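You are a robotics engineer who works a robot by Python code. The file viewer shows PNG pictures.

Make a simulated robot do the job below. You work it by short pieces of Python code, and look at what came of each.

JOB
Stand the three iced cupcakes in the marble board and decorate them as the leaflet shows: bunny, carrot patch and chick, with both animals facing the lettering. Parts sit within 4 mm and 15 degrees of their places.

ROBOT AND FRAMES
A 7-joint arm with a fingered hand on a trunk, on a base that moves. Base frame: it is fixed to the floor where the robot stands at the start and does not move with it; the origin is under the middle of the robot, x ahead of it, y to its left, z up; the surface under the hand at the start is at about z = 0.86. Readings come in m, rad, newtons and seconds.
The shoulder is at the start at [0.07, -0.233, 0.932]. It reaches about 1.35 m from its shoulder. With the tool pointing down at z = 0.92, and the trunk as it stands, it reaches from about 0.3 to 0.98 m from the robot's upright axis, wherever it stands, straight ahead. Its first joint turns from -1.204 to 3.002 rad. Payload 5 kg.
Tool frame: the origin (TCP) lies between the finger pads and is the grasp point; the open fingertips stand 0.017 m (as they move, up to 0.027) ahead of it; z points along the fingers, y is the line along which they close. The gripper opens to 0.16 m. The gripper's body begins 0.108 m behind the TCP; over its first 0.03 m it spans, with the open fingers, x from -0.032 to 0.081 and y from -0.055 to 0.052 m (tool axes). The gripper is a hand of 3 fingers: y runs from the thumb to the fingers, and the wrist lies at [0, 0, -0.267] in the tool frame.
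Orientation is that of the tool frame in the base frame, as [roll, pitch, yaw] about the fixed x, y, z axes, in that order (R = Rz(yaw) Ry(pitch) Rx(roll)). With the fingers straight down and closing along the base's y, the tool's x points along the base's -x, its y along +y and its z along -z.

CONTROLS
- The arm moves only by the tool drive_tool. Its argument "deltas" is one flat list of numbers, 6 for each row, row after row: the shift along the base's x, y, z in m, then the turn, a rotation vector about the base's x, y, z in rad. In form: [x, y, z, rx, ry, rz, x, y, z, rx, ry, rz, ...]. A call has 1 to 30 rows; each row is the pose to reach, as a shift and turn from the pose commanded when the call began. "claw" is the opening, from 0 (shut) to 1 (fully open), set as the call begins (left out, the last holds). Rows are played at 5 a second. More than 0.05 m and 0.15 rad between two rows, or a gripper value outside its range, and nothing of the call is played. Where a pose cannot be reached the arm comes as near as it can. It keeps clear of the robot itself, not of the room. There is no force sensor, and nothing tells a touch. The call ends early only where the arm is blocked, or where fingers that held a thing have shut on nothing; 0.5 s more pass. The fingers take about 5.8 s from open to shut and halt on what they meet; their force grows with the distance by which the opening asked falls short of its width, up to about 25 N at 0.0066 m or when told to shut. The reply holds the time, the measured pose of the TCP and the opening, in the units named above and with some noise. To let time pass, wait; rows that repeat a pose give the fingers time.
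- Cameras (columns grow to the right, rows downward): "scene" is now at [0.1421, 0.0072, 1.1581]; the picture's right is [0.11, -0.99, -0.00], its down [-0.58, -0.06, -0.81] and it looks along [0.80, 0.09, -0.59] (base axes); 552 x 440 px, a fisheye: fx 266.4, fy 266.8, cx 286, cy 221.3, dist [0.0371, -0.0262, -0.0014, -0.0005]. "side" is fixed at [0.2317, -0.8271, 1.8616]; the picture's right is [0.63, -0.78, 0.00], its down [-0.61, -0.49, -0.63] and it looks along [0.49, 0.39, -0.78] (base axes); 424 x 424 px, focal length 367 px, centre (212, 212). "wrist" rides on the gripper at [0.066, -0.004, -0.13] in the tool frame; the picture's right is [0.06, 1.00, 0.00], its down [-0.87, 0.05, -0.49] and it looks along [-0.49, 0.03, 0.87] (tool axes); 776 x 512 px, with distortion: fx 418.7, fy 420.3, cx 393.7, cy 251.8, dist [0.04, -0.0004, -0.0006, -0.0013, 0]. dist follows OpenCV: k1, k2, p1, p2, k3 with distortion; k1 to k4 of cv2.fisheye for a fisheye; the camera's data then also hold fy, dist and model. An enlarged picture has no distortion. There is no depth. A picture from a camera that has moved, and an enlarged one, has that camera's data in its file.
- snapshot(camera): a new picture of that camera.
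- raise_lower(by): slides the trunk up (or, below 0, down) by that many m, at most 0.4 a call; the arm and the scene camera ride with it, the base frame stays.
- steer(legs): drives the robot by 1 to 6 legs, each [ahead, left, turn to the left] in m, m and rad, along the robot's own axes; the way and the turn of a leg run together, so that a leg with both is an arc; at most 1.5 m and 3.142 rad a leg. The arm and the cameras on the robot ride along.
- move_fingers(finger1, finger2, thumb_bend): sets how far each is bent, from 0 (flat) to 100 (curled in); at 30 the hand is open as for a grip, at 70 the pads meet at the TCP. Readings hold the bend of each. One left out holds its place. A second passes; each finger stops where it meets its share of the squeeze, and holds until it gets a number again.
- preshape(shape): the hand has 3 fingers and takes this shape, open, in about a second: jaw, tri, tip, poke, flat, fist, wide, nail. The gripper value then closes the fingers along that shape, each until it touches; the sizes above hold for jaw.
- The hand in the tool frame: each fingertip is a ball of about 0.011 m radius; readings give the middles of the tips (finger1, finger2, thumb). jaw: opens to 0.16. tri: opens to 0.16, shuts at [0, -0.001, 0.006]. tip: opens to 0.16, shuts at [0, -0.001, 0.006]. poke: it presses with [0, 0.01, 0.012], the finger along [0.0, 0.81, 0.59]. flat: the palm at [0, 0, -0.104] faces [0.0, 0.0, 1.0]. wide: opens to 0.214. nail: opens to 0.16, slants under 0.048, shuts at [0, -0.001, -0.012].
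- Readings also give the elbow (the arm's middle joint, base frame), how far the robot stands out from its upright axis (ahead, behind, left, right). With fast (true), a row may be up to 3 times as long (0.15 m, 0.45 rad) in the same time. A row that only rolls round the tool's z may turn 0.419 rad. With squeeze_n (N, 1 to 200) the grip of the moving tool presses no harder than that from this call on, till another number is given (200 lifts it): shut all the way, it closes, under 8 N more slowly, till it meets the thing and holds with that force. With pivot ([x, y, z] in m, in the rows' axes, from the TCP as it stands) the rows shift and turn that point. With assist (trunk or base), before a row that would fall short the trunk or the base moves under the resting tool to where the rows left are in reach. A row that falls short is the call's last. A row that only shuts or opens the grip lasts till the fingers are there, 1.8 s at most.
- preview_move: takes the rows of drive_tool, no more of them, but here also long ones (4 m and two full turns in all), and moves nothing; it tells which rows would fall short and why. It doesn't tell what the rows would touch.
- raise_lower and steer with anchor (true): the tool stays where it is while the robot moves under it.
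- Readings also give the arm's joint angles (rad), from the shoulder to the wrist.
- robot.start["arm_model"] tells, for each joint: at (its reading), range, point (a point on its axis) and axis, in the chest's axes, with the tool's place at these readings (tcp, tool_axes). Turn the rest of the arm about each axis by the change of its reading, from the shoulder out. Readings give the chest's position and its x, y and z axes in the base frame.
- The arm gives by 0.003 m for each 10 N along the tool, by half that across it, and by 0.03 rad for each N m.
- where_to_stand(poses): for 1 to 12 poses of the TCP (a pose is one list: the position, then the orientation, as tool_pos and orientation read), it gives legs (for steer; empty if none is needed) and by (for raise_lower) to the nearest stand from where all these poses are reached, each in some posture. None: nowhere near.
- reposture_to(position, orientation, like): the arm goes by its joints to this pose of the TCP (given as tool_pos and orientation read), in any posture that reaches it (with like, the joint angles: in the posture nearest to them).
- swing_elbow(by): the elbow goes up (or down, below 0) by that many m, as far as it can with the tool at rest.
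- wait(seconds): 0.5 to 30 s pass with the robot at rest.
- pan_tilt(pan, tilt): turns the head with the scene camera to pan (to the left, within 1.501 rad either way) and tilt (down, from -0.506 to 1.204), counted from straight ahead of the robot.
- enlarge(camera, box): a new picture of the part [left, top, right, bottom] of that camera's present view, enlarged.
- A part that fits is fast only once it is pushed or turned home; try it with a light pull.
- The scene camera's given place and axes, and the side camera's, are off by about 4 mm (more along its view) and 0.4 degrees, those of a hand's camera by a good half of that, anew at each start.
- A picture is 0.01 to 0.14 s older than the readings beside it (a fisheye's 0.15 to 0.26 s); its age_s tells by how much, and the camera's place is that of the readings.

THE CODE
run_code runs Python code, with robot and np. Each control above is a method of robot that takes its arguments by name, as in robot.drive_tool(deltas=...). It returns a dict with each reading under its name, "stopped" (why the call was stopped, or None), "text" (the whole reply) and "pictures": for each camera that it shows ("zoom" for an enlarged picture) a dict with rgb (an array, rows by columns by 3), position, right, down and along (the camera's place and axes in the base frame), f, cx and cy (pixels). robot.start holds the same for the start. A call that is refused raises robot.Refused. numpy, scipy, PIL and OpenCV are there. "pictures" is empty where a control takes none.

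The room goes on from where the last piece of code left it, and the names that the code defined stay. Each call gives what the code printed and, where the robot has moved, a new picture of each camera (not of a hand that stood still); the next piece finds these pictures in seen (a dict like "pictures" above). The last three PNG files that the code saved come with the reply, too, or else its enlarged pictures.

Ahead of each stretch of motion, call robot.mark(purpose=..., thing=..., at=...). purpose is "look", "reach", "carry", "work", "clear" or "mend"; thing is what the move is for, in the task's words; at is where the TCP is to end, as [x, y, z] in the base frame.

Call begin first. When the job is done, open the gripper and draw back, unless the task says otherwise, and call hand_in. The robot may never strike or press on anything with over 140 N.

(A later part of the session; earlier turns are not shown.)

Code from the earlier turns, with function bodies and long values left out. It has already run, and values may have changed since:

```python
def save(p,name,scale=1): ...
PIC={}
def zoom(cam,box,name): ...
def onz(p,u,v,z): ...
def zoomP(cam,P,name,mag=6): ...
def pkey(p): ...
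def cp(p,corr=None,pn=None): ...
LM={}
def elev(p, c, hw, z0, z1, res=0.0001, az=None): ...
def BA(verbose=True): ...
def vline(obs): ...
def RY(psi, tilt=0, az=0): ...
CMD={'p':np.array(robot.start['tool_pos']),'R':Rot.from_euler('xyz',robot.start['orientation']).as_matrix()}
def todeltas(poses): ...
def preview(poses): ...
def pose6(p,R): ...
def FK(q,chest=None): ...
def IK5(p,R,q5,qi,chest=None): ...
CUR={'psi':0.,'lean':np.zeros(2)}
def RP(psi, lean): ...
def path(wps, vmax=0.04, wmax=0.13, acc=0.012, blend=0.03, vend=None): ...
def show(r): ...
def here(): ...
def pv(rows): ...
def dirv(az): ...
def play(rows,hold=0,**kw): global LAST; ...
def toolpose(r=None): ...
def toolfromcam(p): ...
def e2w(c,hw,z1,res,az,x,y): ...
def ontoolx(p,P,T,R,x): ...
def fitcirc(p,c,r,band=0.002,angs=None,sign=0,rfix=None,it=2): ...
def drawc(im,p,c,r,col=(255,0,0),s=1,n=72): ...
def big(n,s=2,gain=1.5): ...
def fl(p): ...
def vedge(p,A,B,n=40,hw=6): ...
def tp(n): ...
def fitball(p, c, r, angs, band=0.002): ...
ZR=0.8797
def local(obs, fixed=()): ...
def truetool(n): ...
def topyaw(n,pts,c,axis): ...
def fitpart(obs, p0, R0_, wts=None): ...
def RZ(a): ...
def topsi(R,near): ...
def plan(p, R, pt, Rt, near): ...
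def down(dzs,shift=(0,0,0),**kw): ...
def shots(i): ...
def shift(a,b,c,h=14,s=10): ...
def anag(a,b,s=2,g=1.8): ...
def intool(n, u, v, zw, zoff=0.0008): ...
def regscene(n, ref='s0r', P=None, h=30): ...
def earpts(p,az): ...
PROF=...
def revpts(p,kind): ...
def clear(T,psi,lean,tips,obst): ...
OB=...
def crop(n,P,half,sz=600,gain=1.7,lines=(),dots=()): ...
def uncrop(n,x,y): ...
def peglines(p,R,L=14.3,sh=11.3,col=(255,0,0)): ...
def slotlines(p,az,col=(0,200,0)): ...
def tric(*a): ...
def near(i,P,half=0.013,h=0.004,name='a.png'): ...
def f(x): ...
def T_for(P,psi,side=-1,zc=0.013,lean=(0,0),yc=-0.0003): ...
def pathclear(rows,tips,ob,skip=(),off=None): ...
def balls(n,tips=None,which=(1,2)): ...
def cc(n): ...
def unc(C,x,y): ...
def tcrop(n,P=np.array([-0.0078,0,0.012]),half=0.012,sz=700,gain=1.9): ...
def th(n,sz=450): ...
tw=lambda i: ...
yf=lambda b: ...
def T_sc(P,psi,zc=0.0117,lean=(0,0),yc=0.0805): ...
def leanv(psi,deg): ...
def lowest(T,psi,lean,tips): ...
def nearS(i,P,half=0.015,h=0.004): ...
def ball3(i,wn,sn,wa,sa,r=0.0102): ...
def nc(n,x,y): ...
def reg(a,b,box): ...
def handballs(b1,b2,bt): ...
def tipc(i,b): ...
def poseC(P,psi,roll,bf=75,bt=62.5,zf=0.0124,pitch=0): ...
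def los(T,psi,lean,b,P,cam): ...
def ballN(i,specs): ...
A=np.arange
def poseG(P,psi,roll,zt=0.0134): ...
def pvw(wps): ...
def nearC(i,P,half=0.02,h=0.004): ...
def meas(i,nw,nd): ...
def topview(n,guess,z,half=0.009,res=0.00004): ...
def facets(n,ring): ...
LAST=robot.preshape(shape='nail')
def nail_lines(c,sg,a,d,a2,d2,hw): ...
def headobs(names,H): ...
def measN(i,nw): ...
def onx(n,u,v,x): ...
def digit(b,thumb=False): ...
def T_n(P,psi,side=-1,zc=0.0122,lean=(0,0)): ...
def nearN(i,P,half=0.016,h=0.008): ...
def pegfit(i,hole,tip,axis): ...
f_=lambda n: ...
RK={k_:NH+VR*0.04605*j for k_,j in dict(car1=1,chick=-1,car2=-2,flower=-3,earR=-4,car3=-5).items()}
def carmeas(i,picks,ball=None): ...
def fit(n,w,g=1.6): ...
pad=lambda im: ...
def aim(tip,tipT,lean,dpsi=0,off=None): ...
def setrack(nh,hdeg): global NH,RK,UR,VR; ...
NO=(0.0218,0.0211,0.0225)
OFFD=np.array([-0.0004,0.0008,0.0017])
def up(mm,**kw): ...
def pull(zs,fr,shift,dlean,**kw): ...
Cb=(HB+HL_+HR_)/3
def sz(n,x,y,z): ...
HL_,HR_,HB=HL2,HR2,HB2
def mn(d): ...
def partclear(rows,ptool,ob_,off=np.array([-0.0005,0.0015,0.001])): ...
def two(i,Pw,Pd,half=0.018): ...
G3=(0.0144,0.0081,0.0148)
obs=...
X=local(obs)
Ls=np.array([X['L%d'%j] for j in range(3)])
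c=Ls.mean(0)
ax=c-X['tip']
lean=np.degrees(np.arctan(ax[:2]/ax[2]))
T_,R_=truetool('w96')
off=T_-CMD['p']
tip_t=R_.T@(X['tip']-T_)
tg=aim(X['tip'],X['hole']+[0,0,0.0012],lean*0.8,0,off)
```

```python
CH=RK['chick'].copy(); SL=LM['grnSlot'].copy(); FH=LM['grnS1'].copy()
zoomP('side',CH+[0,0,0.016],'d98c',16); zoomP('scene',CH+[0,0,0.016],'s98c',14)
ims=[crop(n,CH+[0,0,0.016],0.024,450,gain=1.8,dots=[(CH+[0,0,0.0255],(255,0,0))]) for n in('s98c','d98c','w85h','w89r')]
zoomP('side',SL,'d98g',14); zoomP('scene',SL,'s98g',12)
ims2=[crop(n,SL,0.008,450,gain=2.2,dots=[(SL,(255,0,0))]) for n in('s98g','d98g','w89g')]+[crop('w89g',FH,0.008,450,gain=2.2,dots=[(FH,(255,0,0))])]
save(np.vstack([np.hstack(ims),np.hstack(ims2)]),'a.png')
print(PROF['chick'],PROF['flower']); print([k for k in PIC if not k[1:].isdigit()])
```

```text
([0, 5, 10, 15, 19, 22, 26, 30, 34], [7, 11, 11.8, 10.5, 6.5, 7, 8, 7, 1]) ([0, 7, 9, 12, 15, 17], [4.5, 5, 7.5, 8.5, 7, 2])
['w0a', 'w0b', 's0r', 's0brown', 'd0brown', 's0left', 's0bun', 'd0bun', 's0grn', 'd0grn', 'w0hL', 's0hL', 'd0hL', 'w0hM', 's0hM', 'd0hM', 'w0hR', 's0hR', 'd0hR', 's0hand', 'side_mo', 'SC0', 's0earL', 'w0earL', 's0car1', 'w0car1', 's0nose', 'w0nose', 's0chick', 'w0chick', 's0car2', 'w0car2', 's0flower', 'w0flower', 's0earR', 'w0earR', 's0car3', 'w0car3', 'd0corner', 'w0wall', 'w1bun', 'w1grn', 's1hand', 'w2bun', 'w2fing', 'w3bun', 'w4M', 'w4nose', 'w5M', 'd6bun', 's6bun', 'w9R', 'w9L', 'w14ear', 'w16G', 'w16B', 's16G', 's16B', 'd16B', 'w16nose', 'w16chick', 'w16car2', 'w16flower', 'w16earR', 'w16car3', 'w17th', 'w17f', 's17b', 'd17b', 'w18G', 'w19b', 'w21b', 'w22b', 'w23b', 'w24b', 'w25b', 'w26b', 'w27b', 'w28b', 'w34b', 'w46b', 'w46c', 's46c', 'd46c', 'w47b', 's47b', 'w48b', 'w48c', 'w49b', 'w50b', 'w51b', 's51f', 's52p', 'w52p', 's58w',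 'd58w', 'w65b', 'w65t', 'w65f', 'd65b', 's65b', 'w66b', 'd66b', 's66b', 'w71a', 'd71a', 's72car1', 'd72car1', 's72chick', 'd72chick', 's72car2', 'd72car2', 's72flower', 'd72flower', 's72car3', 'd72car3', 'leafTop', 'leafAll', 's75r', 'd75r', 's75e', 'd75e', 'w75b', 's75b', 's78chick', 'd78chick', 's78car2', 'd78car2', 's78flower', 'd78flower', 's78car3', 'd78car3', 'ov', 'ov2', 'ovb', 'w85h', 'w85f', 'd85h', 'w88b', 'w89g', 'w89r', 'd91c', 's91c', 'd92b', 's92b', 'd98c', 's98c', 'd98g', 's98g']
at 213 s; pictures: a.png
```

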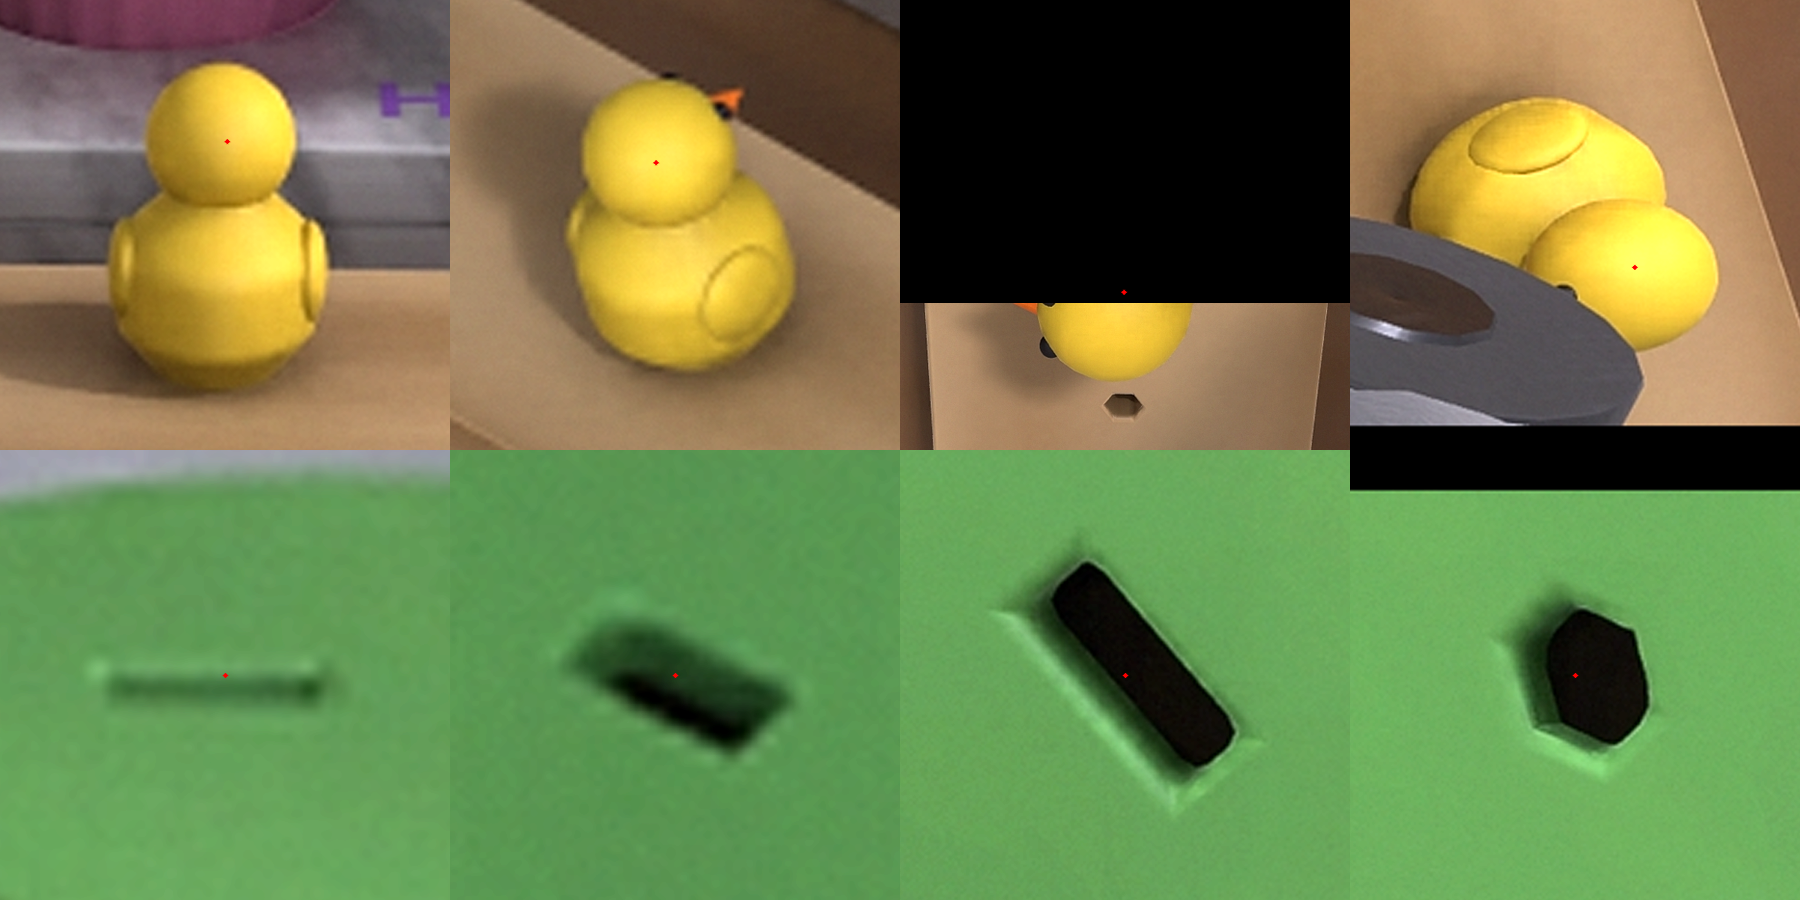

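```python
OB['carL']=revpts(HL_,'car')
crop('w89g',SL,0.008,450)
cs=np.array([sz('w89g',x,y,0.9102) for x,y in((1080,540),(1260,743),(1176,812),(992,612))]); d=(cs[1]-cs[0]+cs[2]-cs[3])/2; print('slot',cs.mean(0),np.degrees(np.arctan2(d[1],d[0])),np.linalg.norm(d),np.linalg.norm(cs[0]-cs[3]))
e=sz('w89g',1233,722,0.9102)-sz('w89g',1097,567,0.9102); print(np.degrees(np.arctan2(e[1],e[0])))
ch_t=np.array([0,0.004,0.001]); H3=(0.018,0.018,0.018); O3=(0.024,0.024,0.025)
obc={k:OB[k] for k in('carL','carR','carB')}
for psi in range(-90,141,10):
    T=SL-RP(psi,(0,0))@ch_t
    print(psi,clear(T,psi,(0,0),O3,obc),[los(T+[0,0,0.017],psi,(0,0),H3,SL+[0,0,0.002],c_)[0] for c_ in('scene','side')])
```

```text
slot [ 0.8618 -0.095   0.9102] 96.52059718831622 0.008688093861655108 0.004244493144194826
95.83843503040536
-90 {'wall': (-3.1, 'f1PIP')} [6.7, 8.0]
-80 {'wall': (-2.4, 'f2prox')} [9.8, 4.7]
-70 {'wall': (-5.2, 'f2PIP')} [11.6, 1.2]
-60 {'wall': (-5.5, 'f2PIP')} [13.8, -2.3]
-50 {'wall': (-3.5, 'f2PIP'), 'carB': (23.1, 'f1DIP')} [16.1, -6.7]
-40 {'wall': (1.1, 'f2PIP'), 'carR': (20.4, 'f1DIP'), 'carB': (14.5, 'f1DIP')} [18.2, -11.7]
-30 {'wall': (7.8, 'f2PIP'), 'carR': (12.9, 'f1DIP'), 'carB': (9.1, 'f1mid')} [19.6, -6.0]
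-20 {'wall': (16.7, 'f2PIP'), 'carL': (18.9, 'f1PIP'), 'carR': (4.2, 'f1DIP'), 'carB': (4.6, 'f1mid')} [17.7, -1.8]
-10 {'wall': (22.2, 'wrist'), 'carL': (14.7, 'f1PIP'), 'carR': (-1.2, 'f1mid'), 'carB': (5.7, 'f1mid')} [15.6, 1.7]
0 {'wall': (20.7, 'box'), 'carL': (16.0, 'f1prox'), 'carR': (-4.6, 'f1mid'), 'carB': (8.7, 'f2mid')} [13.5, 5.2]
10 {'wall': (19.9, 'box'), 'carL': (18.2, 'f1PIP'), 'carR': (-0.5, 'f1mid'), 'carB': (4.5, 'f2mid')} [11.6, 8.4]
20 {'wall': (20.1, 'wrist'), 'carL': (16.5, 'f2prox'), 'carR': (-0.8, 'f2mid'), 'carB': (6.1, 'f2mid')} [10.2, 11.5]
30 {'wall': (19.4, 'wrist'), 'carL': (15.1, 'f2PIP'), 'carR': (-4.6, 'f2mid'), 'carB': (11.1, 'f2DIP')} [9.4, 12.1]
40 {'wall': (18.8, 'thPIP'), 'carL': (16.5, 'f2PIP'), 'carR': (-0.8, 'f2mid'), 'carB': (18.2, 'f2DIP')} [9.4, 9.3]
50 {'wall': (9.6, 'thPIP'), 'carL': (24.7, 'f2PIP'), 'carR': (4.6, 'f2DIP')} [10.1, 6.3]
60 {'wall': (2.4, 'thPIP'), 'carR': (13.3, 'f2DIP')} [10.4, 3.1]
70 {'wall': (-2.5, 'thPIP'), 'carR': (20.7, 'f2DIP')} [11.6, -0.2]
80 {'wall': (-5.1, 'thPIP')} [15.1, -3.1]
90 {'wall': (-5.1, 'thPIP'), 'leaflet': (24.1, 'cam')} [12.7, -4.9]
100 {'wall': (-4.9, 'thPIP')} [10.5, -6.4]
110 {'wall': (-5.3, 'thPIP')} [10.4, -8.7]
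120 {'wall': (-3.2, 'thPIP')} [9.6, -9.9]
130 {'wall': (1.2, 'thPIP')} [9.3, -6.3]
140 {'wall': (-1.8, 'cam')} [9.8, 2.5]
at 213 s; pictures: none, as the robot has not moved
```

```python
ho=headobs(['s98c','d98c'],CH+[0,0,0.0255]); X=local(ho); print('head',X['head'],CH, sz('d98c',659,152,ZR+0.0255))
ps=230; Tg=CH-RP(ps,(0,0))@ch_t; pre=Tg+[0,0,0.006]-OFFD
P3=(0.029,0.029,0.030)
print(clear(Tg,ps,(0,0),P3,OB),[los(Tg+[0,0,0.006],ps,(0,0),P3,CH+[0,0,0.03],c_) for c_ in('wrist','scene','side')])
p0=CMD['p'].copy(); p1=p0+[-0.035,0.002,0.050]
rows1=path([(p0+[0,0.0005,0.044],98,(0,0)),(p1,100,(0,0))],vmax=0.025,acc=0.005,blend=0.016)
print(pathclear(rows1,(0.020,0.020,0.021),OB,off=np.array([0.0006,0.0014,0.001]))); pv(rows1)
sv=(dict(CMD),dict(CUR)); CMD['p']=p1; CUR['psi']=100; CUR['lean']=np.zeros(2)
rows2=path([(np.array([0.765,0.012,0.958]),115,(0,0)),(pre+[0,0,0.04],ps,(0,0)),(pre,ps,(0,0))],vmax=0.03,wmax=0.145,acc=0.006,blend=(0.03,0.022))
print(len(rows2),pathclear(rows2,P3,OB,off=OFFD))
CMD.update(sv[0]); CUR.update(sv[1])
pvw([(p1,100,(0,0)),(np.array([0.765,0.012,0.958]),115,(0,0)),(pre+[0,0,0.04],ps,(0,0)),(pre,ps,(0,0)),(pre+[0,0,0.05],ps,(0,0)),(np.array([0.76,-0.02,0.94]),140,(0,0)),(np.array([0.80,-0.09,0.94]),52,(0,0)),(SL,52,(0,0))])
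```

```text
s98c 7.87 1.0  d98c 7.7 0.78
res mm [0.02 0.02]
head [0.7349 0.0494 0.9051] [0.7336 0.0483 0.8797] [0.7349 0.0492 0.9052]
{'chick': (7.3, 'f2distal'), 'rack': (0.6, 'thnail'), 'board': (11.8, 'f1DIP')} [(21.1, 'f1distal'), (18.8, 'thdistal'), (20.5, 'f2distal')]
{'wall': (8.1, 'thprox', 0), 'bunny': (23.4, 'f2nail', 0), 'brown': (0.7, 'thnail', 0), 'carB': (4.7, 'thdistal', 0), 'carR': (8.0, 'f1distal', 0), 'carL': (3.3, 'f1distal', 0)}
8 rows: every row is in reach
22 {'carL': (17.6, 'thnail', 0), 'chick': (8.7, 'f2distal', 21), 'rack': (5.3, 'f2nail', 21), 'board': (16.6, 'f1nail', 21)}
8 wps: every row is in reach
at 213 s; pictures: scene, wrist, side
```

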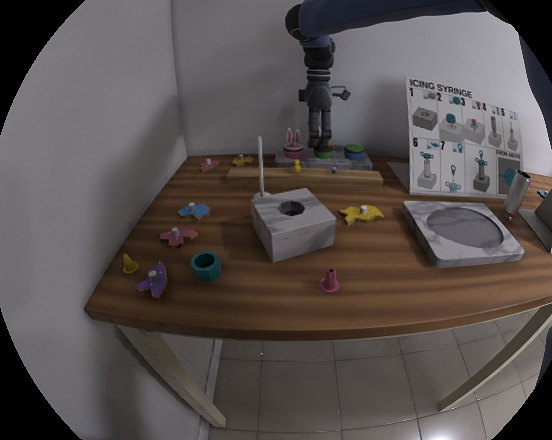

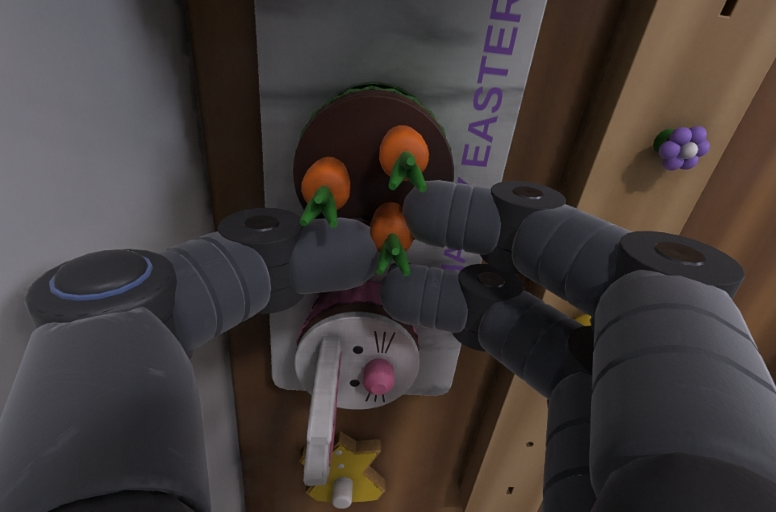

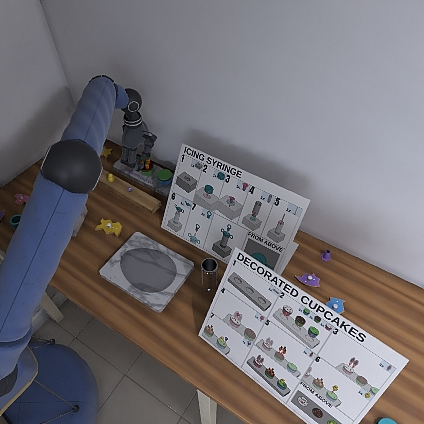

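```python
robot.mark(purpose='clear',thing='third carrot',at=fl(p1))
down((0,),claw=0.112)
ft=np.array(LAST['fingertips'])
if ft[0,1]>0.018 and ft[2,1]<-0.0185:
    play(rows1)
    zoomP('side',Cb+[0,0,0.01],'d99b',14); zoomP('scene',Cb+[0,0,0.01],'s99b',12)
    save(np.hstack([crop(n,Cb+[0,0,0.010],0.036,800,gain=2.2,dots=[(H+[0,0,0.0333],(255,0,0)) for H in(HL_,HR_,HB)]) for n in ('s99b','d99b')]),'a.png')
```

```text
t 214.1 stopped None pos [0.8418, 0.0026, 0.9108] err mm [0.1 1.4 1. ] rot deg [-0.06 -0.06 -0.02] w 0.0167
  tips [[0.0151, 0.0198, -0.0106], [-0.0155, 0.0191, -0.0119], [0.0001, -0.0206, -0.0129]] bend [71.0, 71.0, 56.0] q [2.386, 0.075, -2.325, 1.361, -1.143, 0.953, -0.553] elbow [0.473, -0.246, 1.3235] chest [0.0058, -0.0013, 0.9316]
  !! joints allow a turn about the tool's z of [3.665, -2.618]
t 216.2 stopped None pos [0.805, 0.0048, 0.9609] err mm [-1.7  1.6  1.1] rot deg [ 0.06 -0.32 -0.1 ] w 0.0168
  tips [[0.0151, 0.0198, -0.0106], [-0.0155, 0.0191, -0.0119], [0.0001, -0.0206, -0.0129]] bend [71.0, 71.0, 57.0] q [2.466, 0.12, -2.267, 1.449, -1.159, 0.934, -0.538] elbow [0.4387, -0.2708, 1.354] chest [0.0057, -0.0013, 0.9316]
  !! joints allow a turn about the tool's z of [3.665, -2.618]
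at 216 s; pictures: scene, wrist, side, a.png
```

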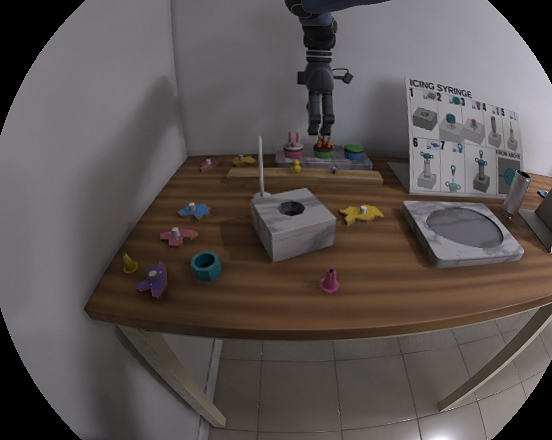

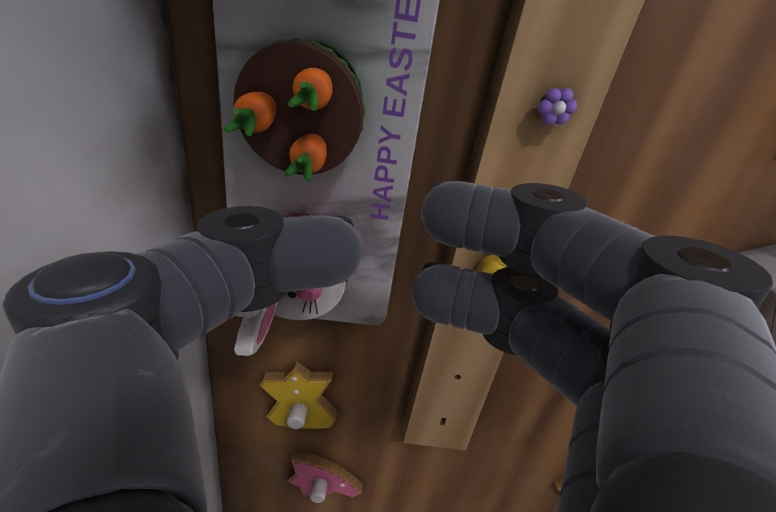

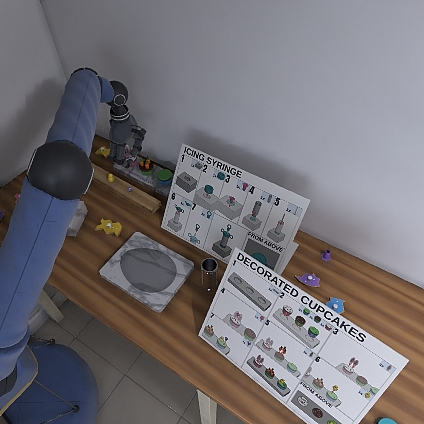

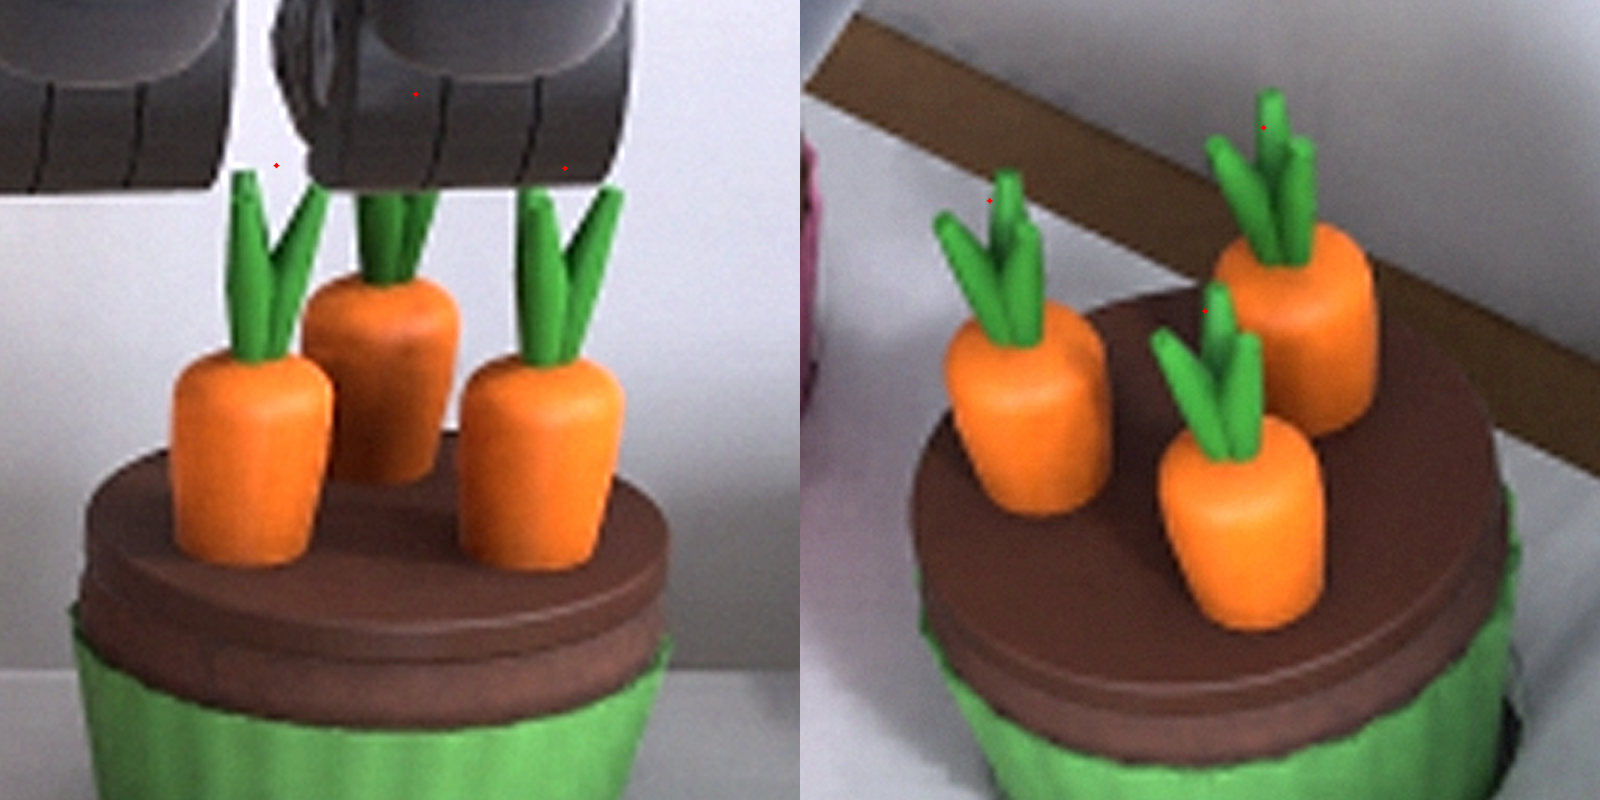

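```python
CH=np.array([0.7344,0.049,ZR]); OB['chick']=revpts(CH,'chick')
Tg=CH-RP(ps,(0,0))@ch_t; pre=Tg+[0,0,0.006]-OFFD
rows2=path([(np.array([0.765,0.012,0.958]),115,(0,0)),(pre+[0,0,0.04],ps,(0,0)),(pre,ps,(0,0))],vmax=0.03,wmax=0.145,acc=0.006,blend=(0.03,0.022))
print(pathclear(rows2,P3,OB,off=OFFD))
if pv(rows2):
    robot.mark(purpose='reach',thing='chick',at=fl(Tg))
    play(rows2,claw=0.215)
    nearN(100,CH,0.022,0.018)
```

```text
{'carL': (17.6, 'thnail', 0), 'chick': (8.7, 'f2distal', 21), 'rack': (5.3, 'f2nail', 21), 'board': (15.9, 'f1nail', 21)}
22 rows: every row is in reach
t 220.9 stopped None pos [0.732, 0.0518, 0.8858] err mm [0.3 1.  0.8] rot deg [-0.12  0.3   0.13] w 0.0307
  tips [[0.0151, 0.0282, -0.0108], [-0.0146, 0.0278, -0.0124], [-0.0006, -0.0289, -0.0133]] bend [66.0, 66.0, 52.0] q [2.513, 0.105, -2.293, 1.702, -0.864, 0.857, -2.457] elbow [0.4159, -0.265, 1.3727] chest [0.0043, -0.0008, 0.931]
  !! joints allow a turn about the tool's z of [5.585, -0.698]
at 221 s; pictures: scene, wrist, side, a.png
```

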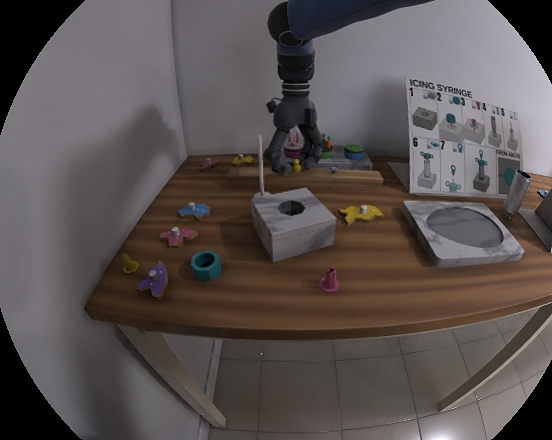

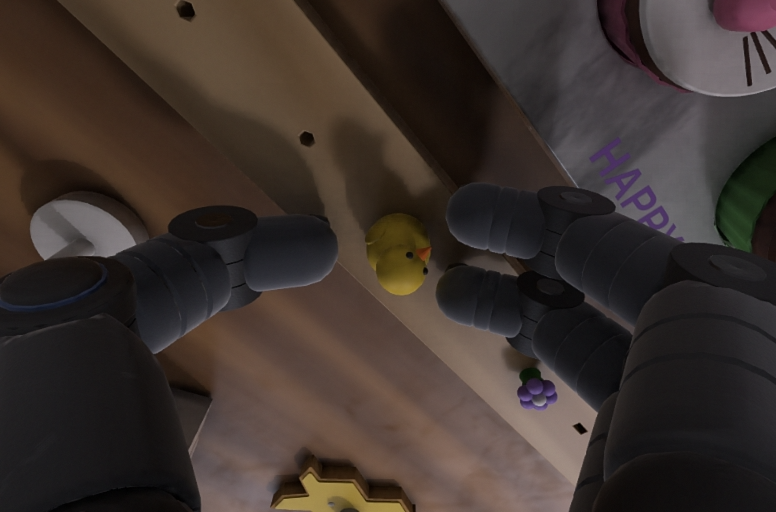

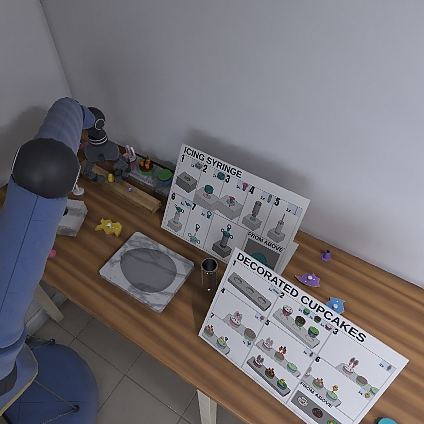

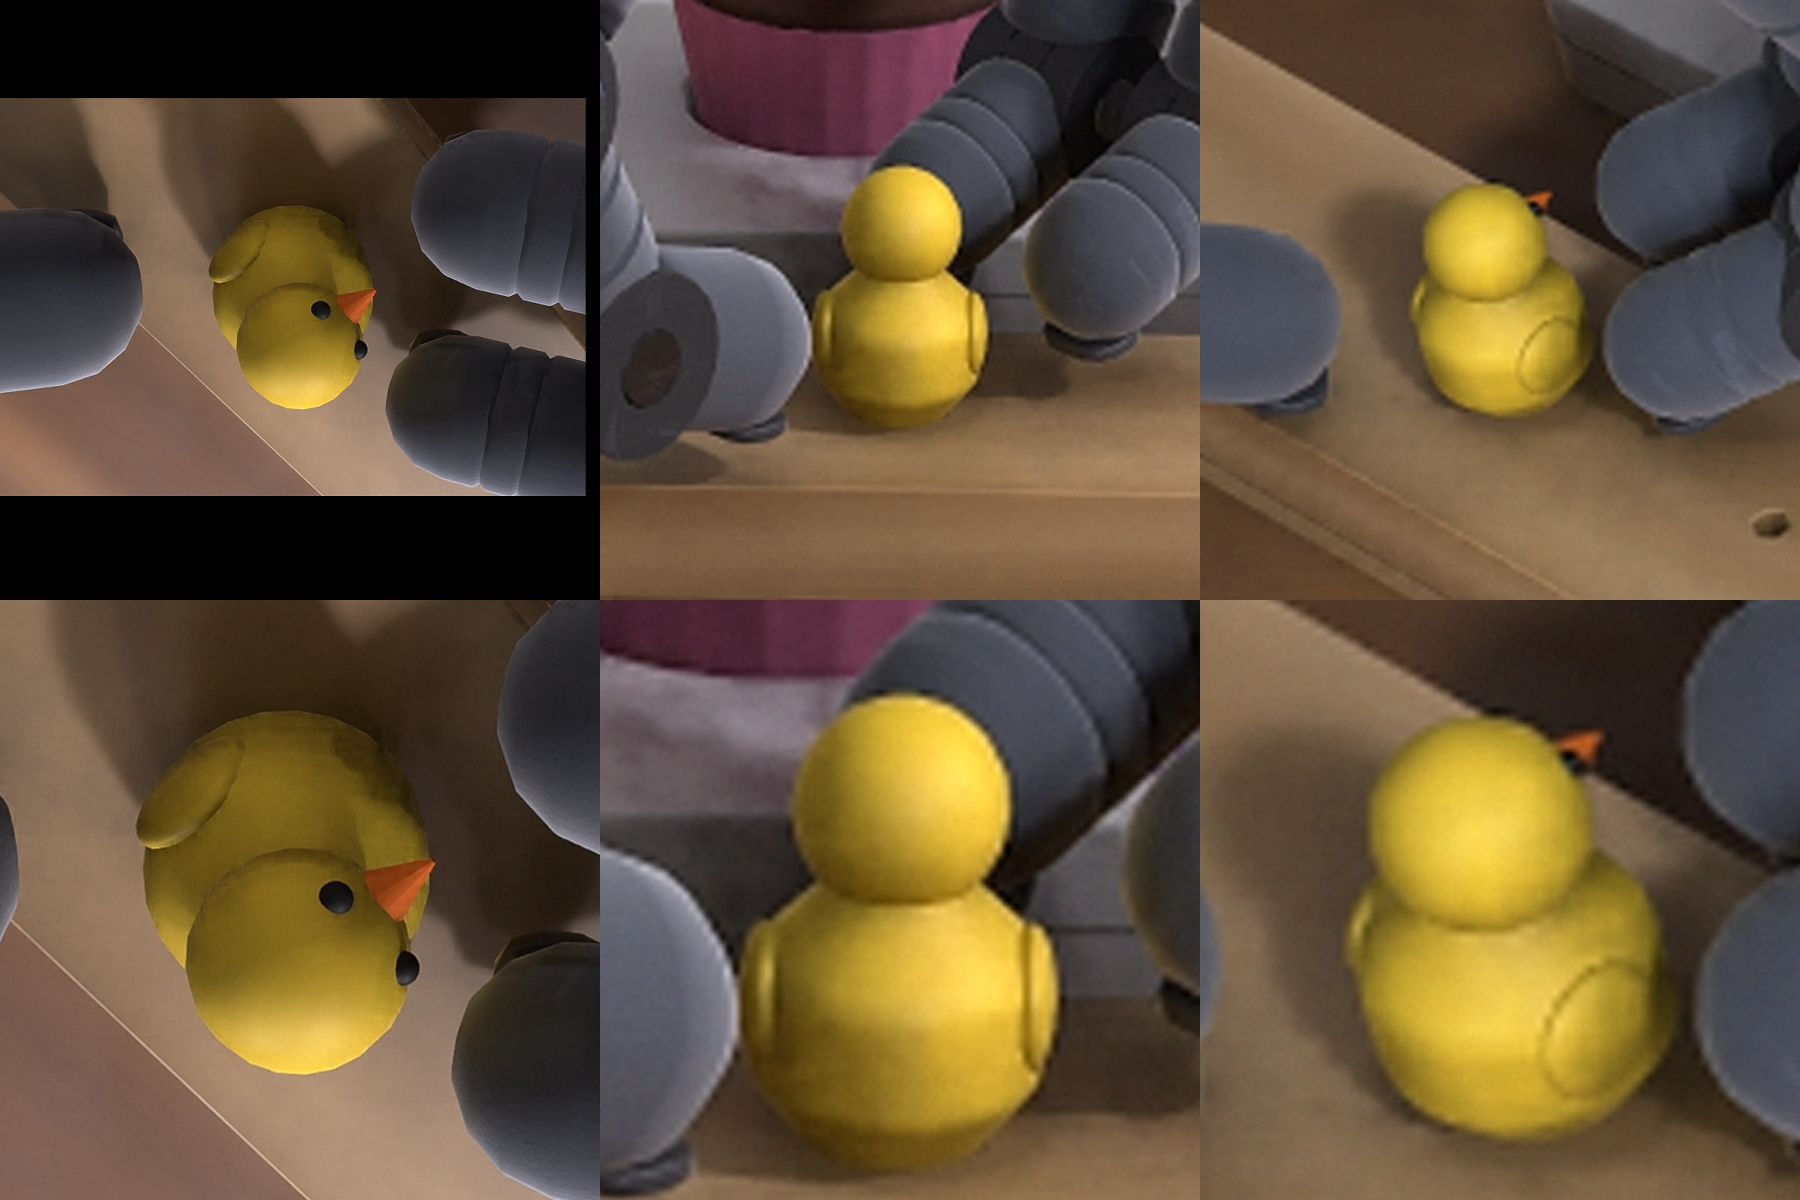

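```python
def chobs(i,head,eyeL,eyeR,beak):
    o=[]
    for nm,d in (('head',head),('eyeL',eyeL),('eyeR',eyeR),('beak',beak)):
        if len(d)>1: o+=[(nm,)+uncrop(c+str(i),*xy) for c,xy in d.items()]
    return o
obs=chobs(100,{'w':(298,961),'s':(902,800),'d':(1480,823)},{'w':(336,897)},{'w':(407,968),'d':(1573,762)},{'w':(434,861),'d':(1603,735)})
eL=uncrop('w100',336,897)
obs+=ballN(2,[('w100',A(-70,70,4)),('s100',A(-60,50,4)),('d100',A(-70,50,4))])+ballN(0,[('w100',A(110,250,4)),('d100',A(110,240,4))])+ballN(1,[('w100',A(110,250,4)),('s100',A(100,230,4)),('d100',A(110,240,4))])
X=local(obs); T_,R_=truetool('w100'); print('off',T_-CMD['p'])
X['eyeL']=onz(cp('w100'),eL[1],eL[2],X['eyeR'][2])
for k,v in X.items(): print(k,v,R_.T@(v-T_))
d=X['beak']-X['head']; e=X['eyeL']-X['eyeR']; print('facing',np.degrees(np.arctan2(d[1],d[0])),np.degrees(np.arctan2(e[1],e[0]))-90)
zoom('wrist',[160,0,400,160],'w100h'); save(PIC['w100h'],'b.png')
PIC['D100']=PIC['d100']; crop('D100',CH+[0,0,0.015],0.04); c2=sz('D100',1771,523,ZR); print('car2 hole',c2)
CH0={k:X[k].copy() for k in('head','eyeL','eyeR','beak')}
```

```text
w100 11.34 0.83  s100 11.26 0.71  d100 11.73 0.83
  w100 10.06 0.94  d100 10.17 0.82
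  w100 9.84 0.94  s100 11.27 0.64  d100 10.14 0.91
res mm [0.17 0.86 0.48 0.02 0.09 0.04 0.16 0.07 0.29 0.27 0.01 0.03 0.19 0.91 0.18]
off [0.0003 0.0012 0.0017]
beak [0.7465 0.0493 0.905 ] [ 0.0071  0.0127 -0.0183]
eyeR [0.7412 0.0453 0.9089] [ 0.0007  0.0112 -0.0222]
f0 [0.7627 0.0458 0.8959] [ 0.0148  0.0274 -0.0093]
f1 [0.7432 0.0225 0.8967] [-0.0155  0.0275 -0.01  ]
f2 [0.7101 0.07   0.8979] [-0.0004 -0.0284 -0.011 ]
head [0.7343 0.0486 0.9054] [-0.0012  0.0038 -0.0186]
eyeL [0.7405 0.0529 0.9089] [ 0.006   0.0059 -0.0222]
facing 3.0802782256002916 5.2981483165662695
car2 hole [0.7369 0.0032 0.8797]
at 221 s; pictures: b.png
```

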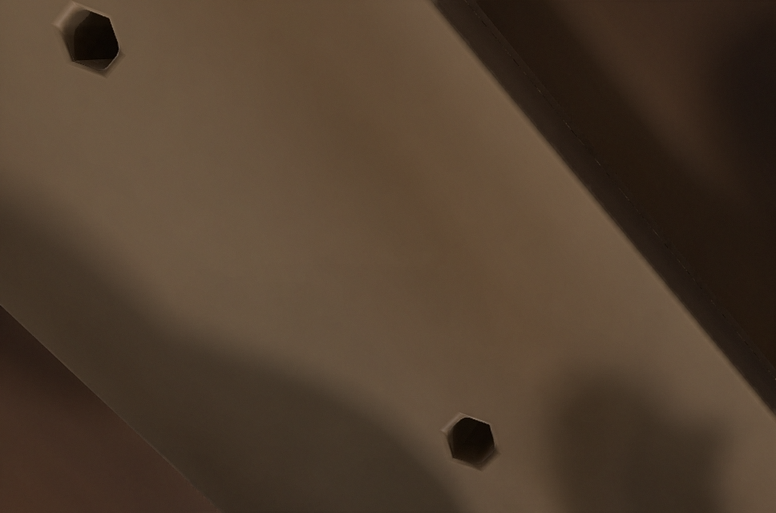

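```python
obs=[o for o in obs if not(o[0]=='f1' and o[1]=='s100')]
X=local(obs); T_,R_=truetool('w100'); print('off',T_-CMD['p'])
X['eyeL']=onz(cp('w100'),eL[1],eL[2],X['eyeR'][2])
nh=onz(cp('w100h'),470,440,ZR); c1=onz(cp('w100h'),89,38,ZR); X['slot']=(nh+c2)/2; X['slot2']=2*nh-c1
for k,v in X.items(): print(k,v,R_.T@(v-T_))
d=X['beak']-X['head']; e=X['eyeL']-X['eyeR']; print('facing',np.degrees(np.arctan2(d[1],d[0])),np.degrees(np.arctan2(e[1],e[0]))-90,'rack',np.degrees(np.arctan2(-(c1-c2)[0],(c1-c2)[1])),np.linalg.norm(c1-nh))
CH0={k:X[k].copy() for k in('head','eyeL','eyeR','beak')}
```

```text
res mm [0.05 0.38 0.34 0.02 0.1  0.05 0.2  0.09 0.41 0.55 0.02 0.09 0.01 0.04]
off [0.0002 0.0009 0.0009]
beak [0.7465 0.0494 0.9049] [ 0.0075  0.0126 -0.0191]
eyeR [0.7413 0.0455 0.9087] [ 0.0012  0.0111 -0.0229]
f0 [0.7626 0.0459 0.8958] [ 0.0152  0.0272 -0.0101]
f1 [0.7432 0.0228 0.8963] [-0.015   0.0272 -0.0105]
f2 [0.7104 0.0699 0.8979] [ 0.0001 -0.0282 -0.012 ]
head [0.7344 0.0487 0.9054] [-0.0008  0.0038 -0.0196]
eyeL [0.7406 0.0529 0.9087] [ 0.0064  0.0058 -0.0229]
slot [0.7334 0.0487 0.8797] [-0.0013  0.0031  0.0061]
slot2 [0.733  0.0483 0.8797] [-0.0018  0.0031  0.0061]
facing 3.320814359708087 5.345238884871264 rack 4.283847935000724 0.04604051928537261
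at 221 s; pictures: none, as the robot has not moved
```

```python
sh=CMD['R']@np.array([-0.0017,0,0])
play(path([(CMD['p']+sh-[0,0,0.0046],230,(0,0))],vmax=0.004,acc=0.002))
zoom('wrist',[300,170,490,330],'w101')
down((0,),claw=0,squeeze_n=6)
nearN(102,CH,0.022,0.018)
save(np.hstack([tcrop('w%d'%i,np.array([0,0.003,-0.016]),0.022,600) for i in (101,102)]),'b.png')
```

```text
t 221.7 stopped None pos [0.7304, 0.0521, 0.8813] err mm [-0.2  2.6  0.9] rot deg [-0.12  0.3   0.02] w 0.0309
  tips [[0.0151, 0.0282, -0.0108], [-0.0146, 0.0278, -0.0124], [-0.0006, -0.0289, -0.0133]] bend [66.0, 66.0, 52.0] q [2.508, 0.108, -2.292, 1.71, -0.862, 0.846, -2.452] elbow [0.423, -0.2662, 1.3682] chest [0.0043, -0.0008, 0.931]
  !! joints allow a turn about the tool's z of [5.585, -0.698]
t 223.2 stopped None pos [0.7304, 0.0518, 0.8811] err mm [-0.2  2.3  0.7] rot deg [-0.12  0.3   0.13] w 0.011
  tips [[0.0148, 0.0151, -0.0113], [-0.0144, 0.016, -0.0117], [0.0, -0.0175, -0.0134]] bend [73.0, 72.0, 58.0] q [2.508, 0.108, -2.292, 1.71, -0.862, 0.846, -2.452] elbow [0.423, -0.2662, 1.3682] chest [0.0044, -0.0009, 0.931]
  !! joints allow a turn about the tool's z of [5.585, -0.698]
at 223 s; pictures: scene, wrist, side, a.png, b.png
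```

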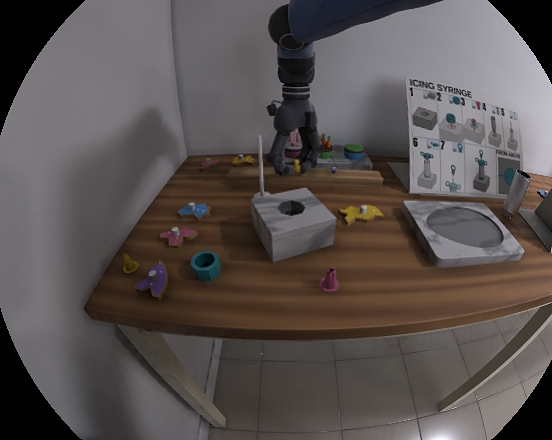

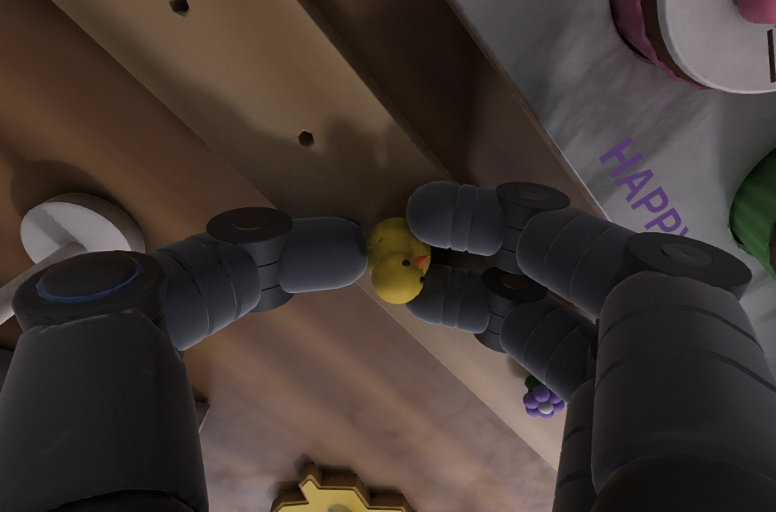

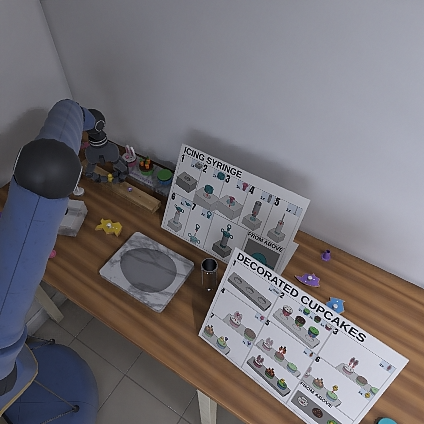

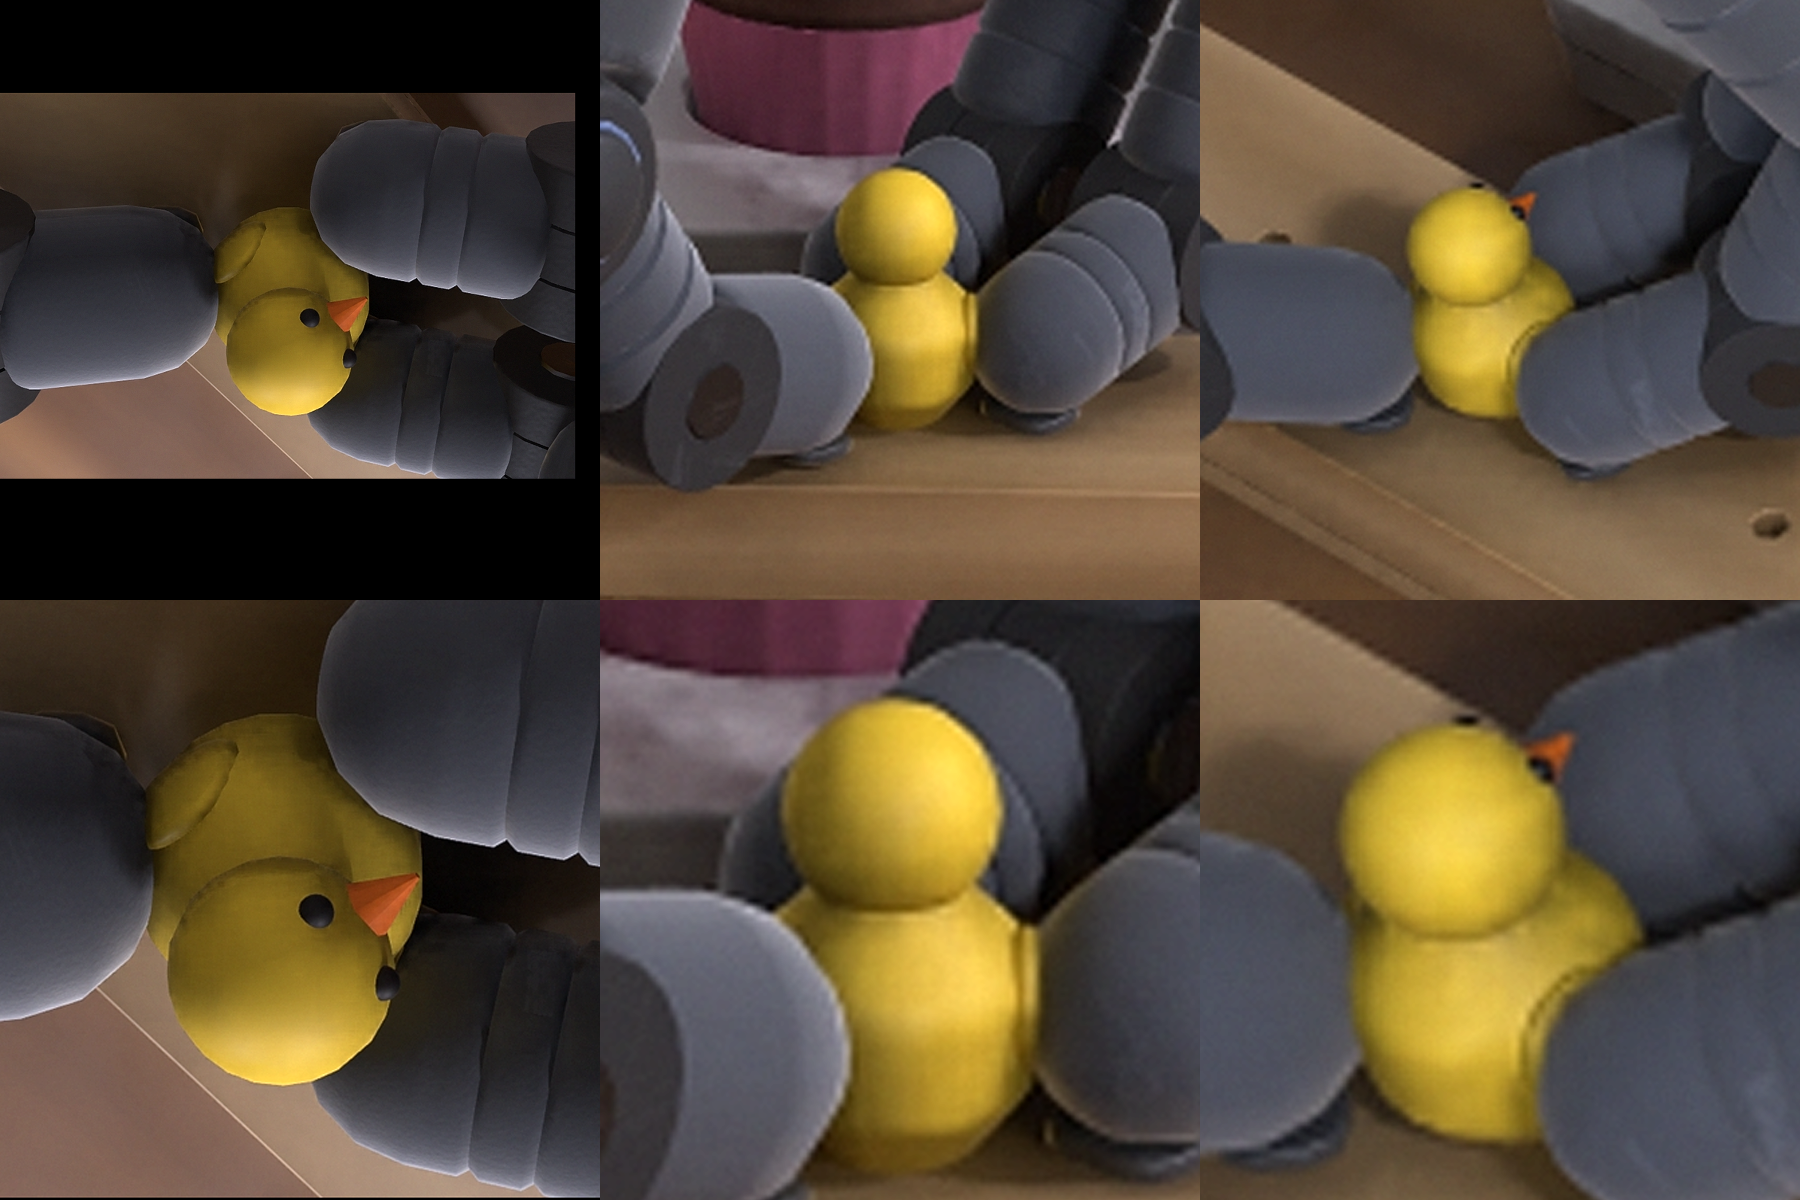

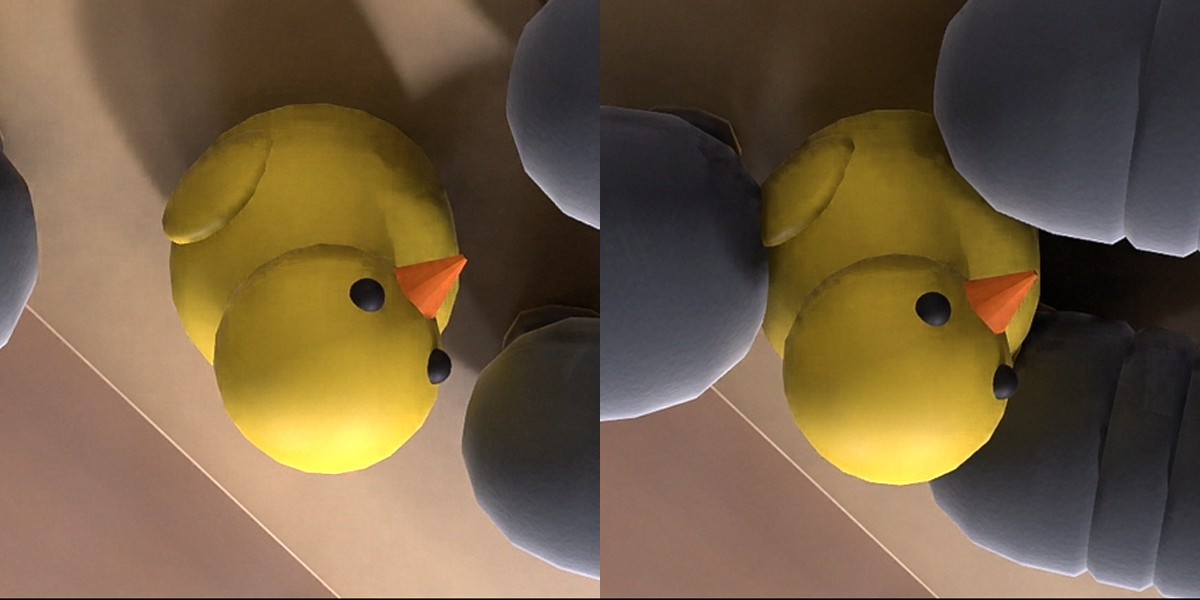

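```python
obs=chobs(102,{'w':(279,971),'s':(892,805),'d':(1452,830)},{},{'w':(387,984),'d':(1541,769)},{'w':(419,876),'d':(1573,736)})
eL=uncrop('w102',316,911)
X=local(obs); T_,R_=truetool('w102'); print('off',T_-CMD['p'])
for k,v in X.items(): print(k,np.round((v-CH0[k])*1e3,2),R_.T@(v-T_))
PIC['D102']=PIC['d102']; crop('D102',CH+[0,0,0.015],0.04); print('car2 hole moved',sz('D102',1770,524,ZR)-c2)
```

```text
res mm [0.   0.01 0.02 0.   0.01 0.02 0.07]
off [0.0008 0.0011 0.0002]
beak [-1.91  0.59  1.09] [ 0.008   0.0103 -0.0254]
eyeR [-2.21  0.64  0.66] [ 0.0014  0.0086 -0.0288]
head [-1.82  0.81  0.67] [-0.0001  0.0015 -0.0255]
car2 hole moved [-0.0002 -0.      0.    ]
at 223 s; pictures: none, as the robot has not moved
```

```python
robot.mark(purpose='carry',thing='chick',at=fl(SL-RP(52,(0,0))@ch_t))
pull((1.2,3,5.5,8,10.5),(0.45,0.8,1,1,1),(0.6,0.3),(2.6,-2.0))
nearN(103,CH,0.027,0.022)
```

```text
t 224.7 stopped None pos [0.7307, 0.0518, 0.8931] err mm [-0.5  2.   2.2] rot deg [0.03 0.08 0.13] w 0.0099
  tips [[0.0148, 0.0141, -0.0119], [-0.0148, 0.0152, -0.0115], [0.0, -0.0175, -0.0134]] bend [73.0, 72.0, 58.0] q [2.503, 0.126, -2.288, 1.684, -0.859, 0.901, -2.47] elbow [0.4228, -0.2732, 1.3674] chest [0.0042, -0.0009, 0.931]
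  !! joints allow a turn about the tool's z of [5.585, -0.698]
at 225 s; pictures: scene, wrist, side, a.png
```

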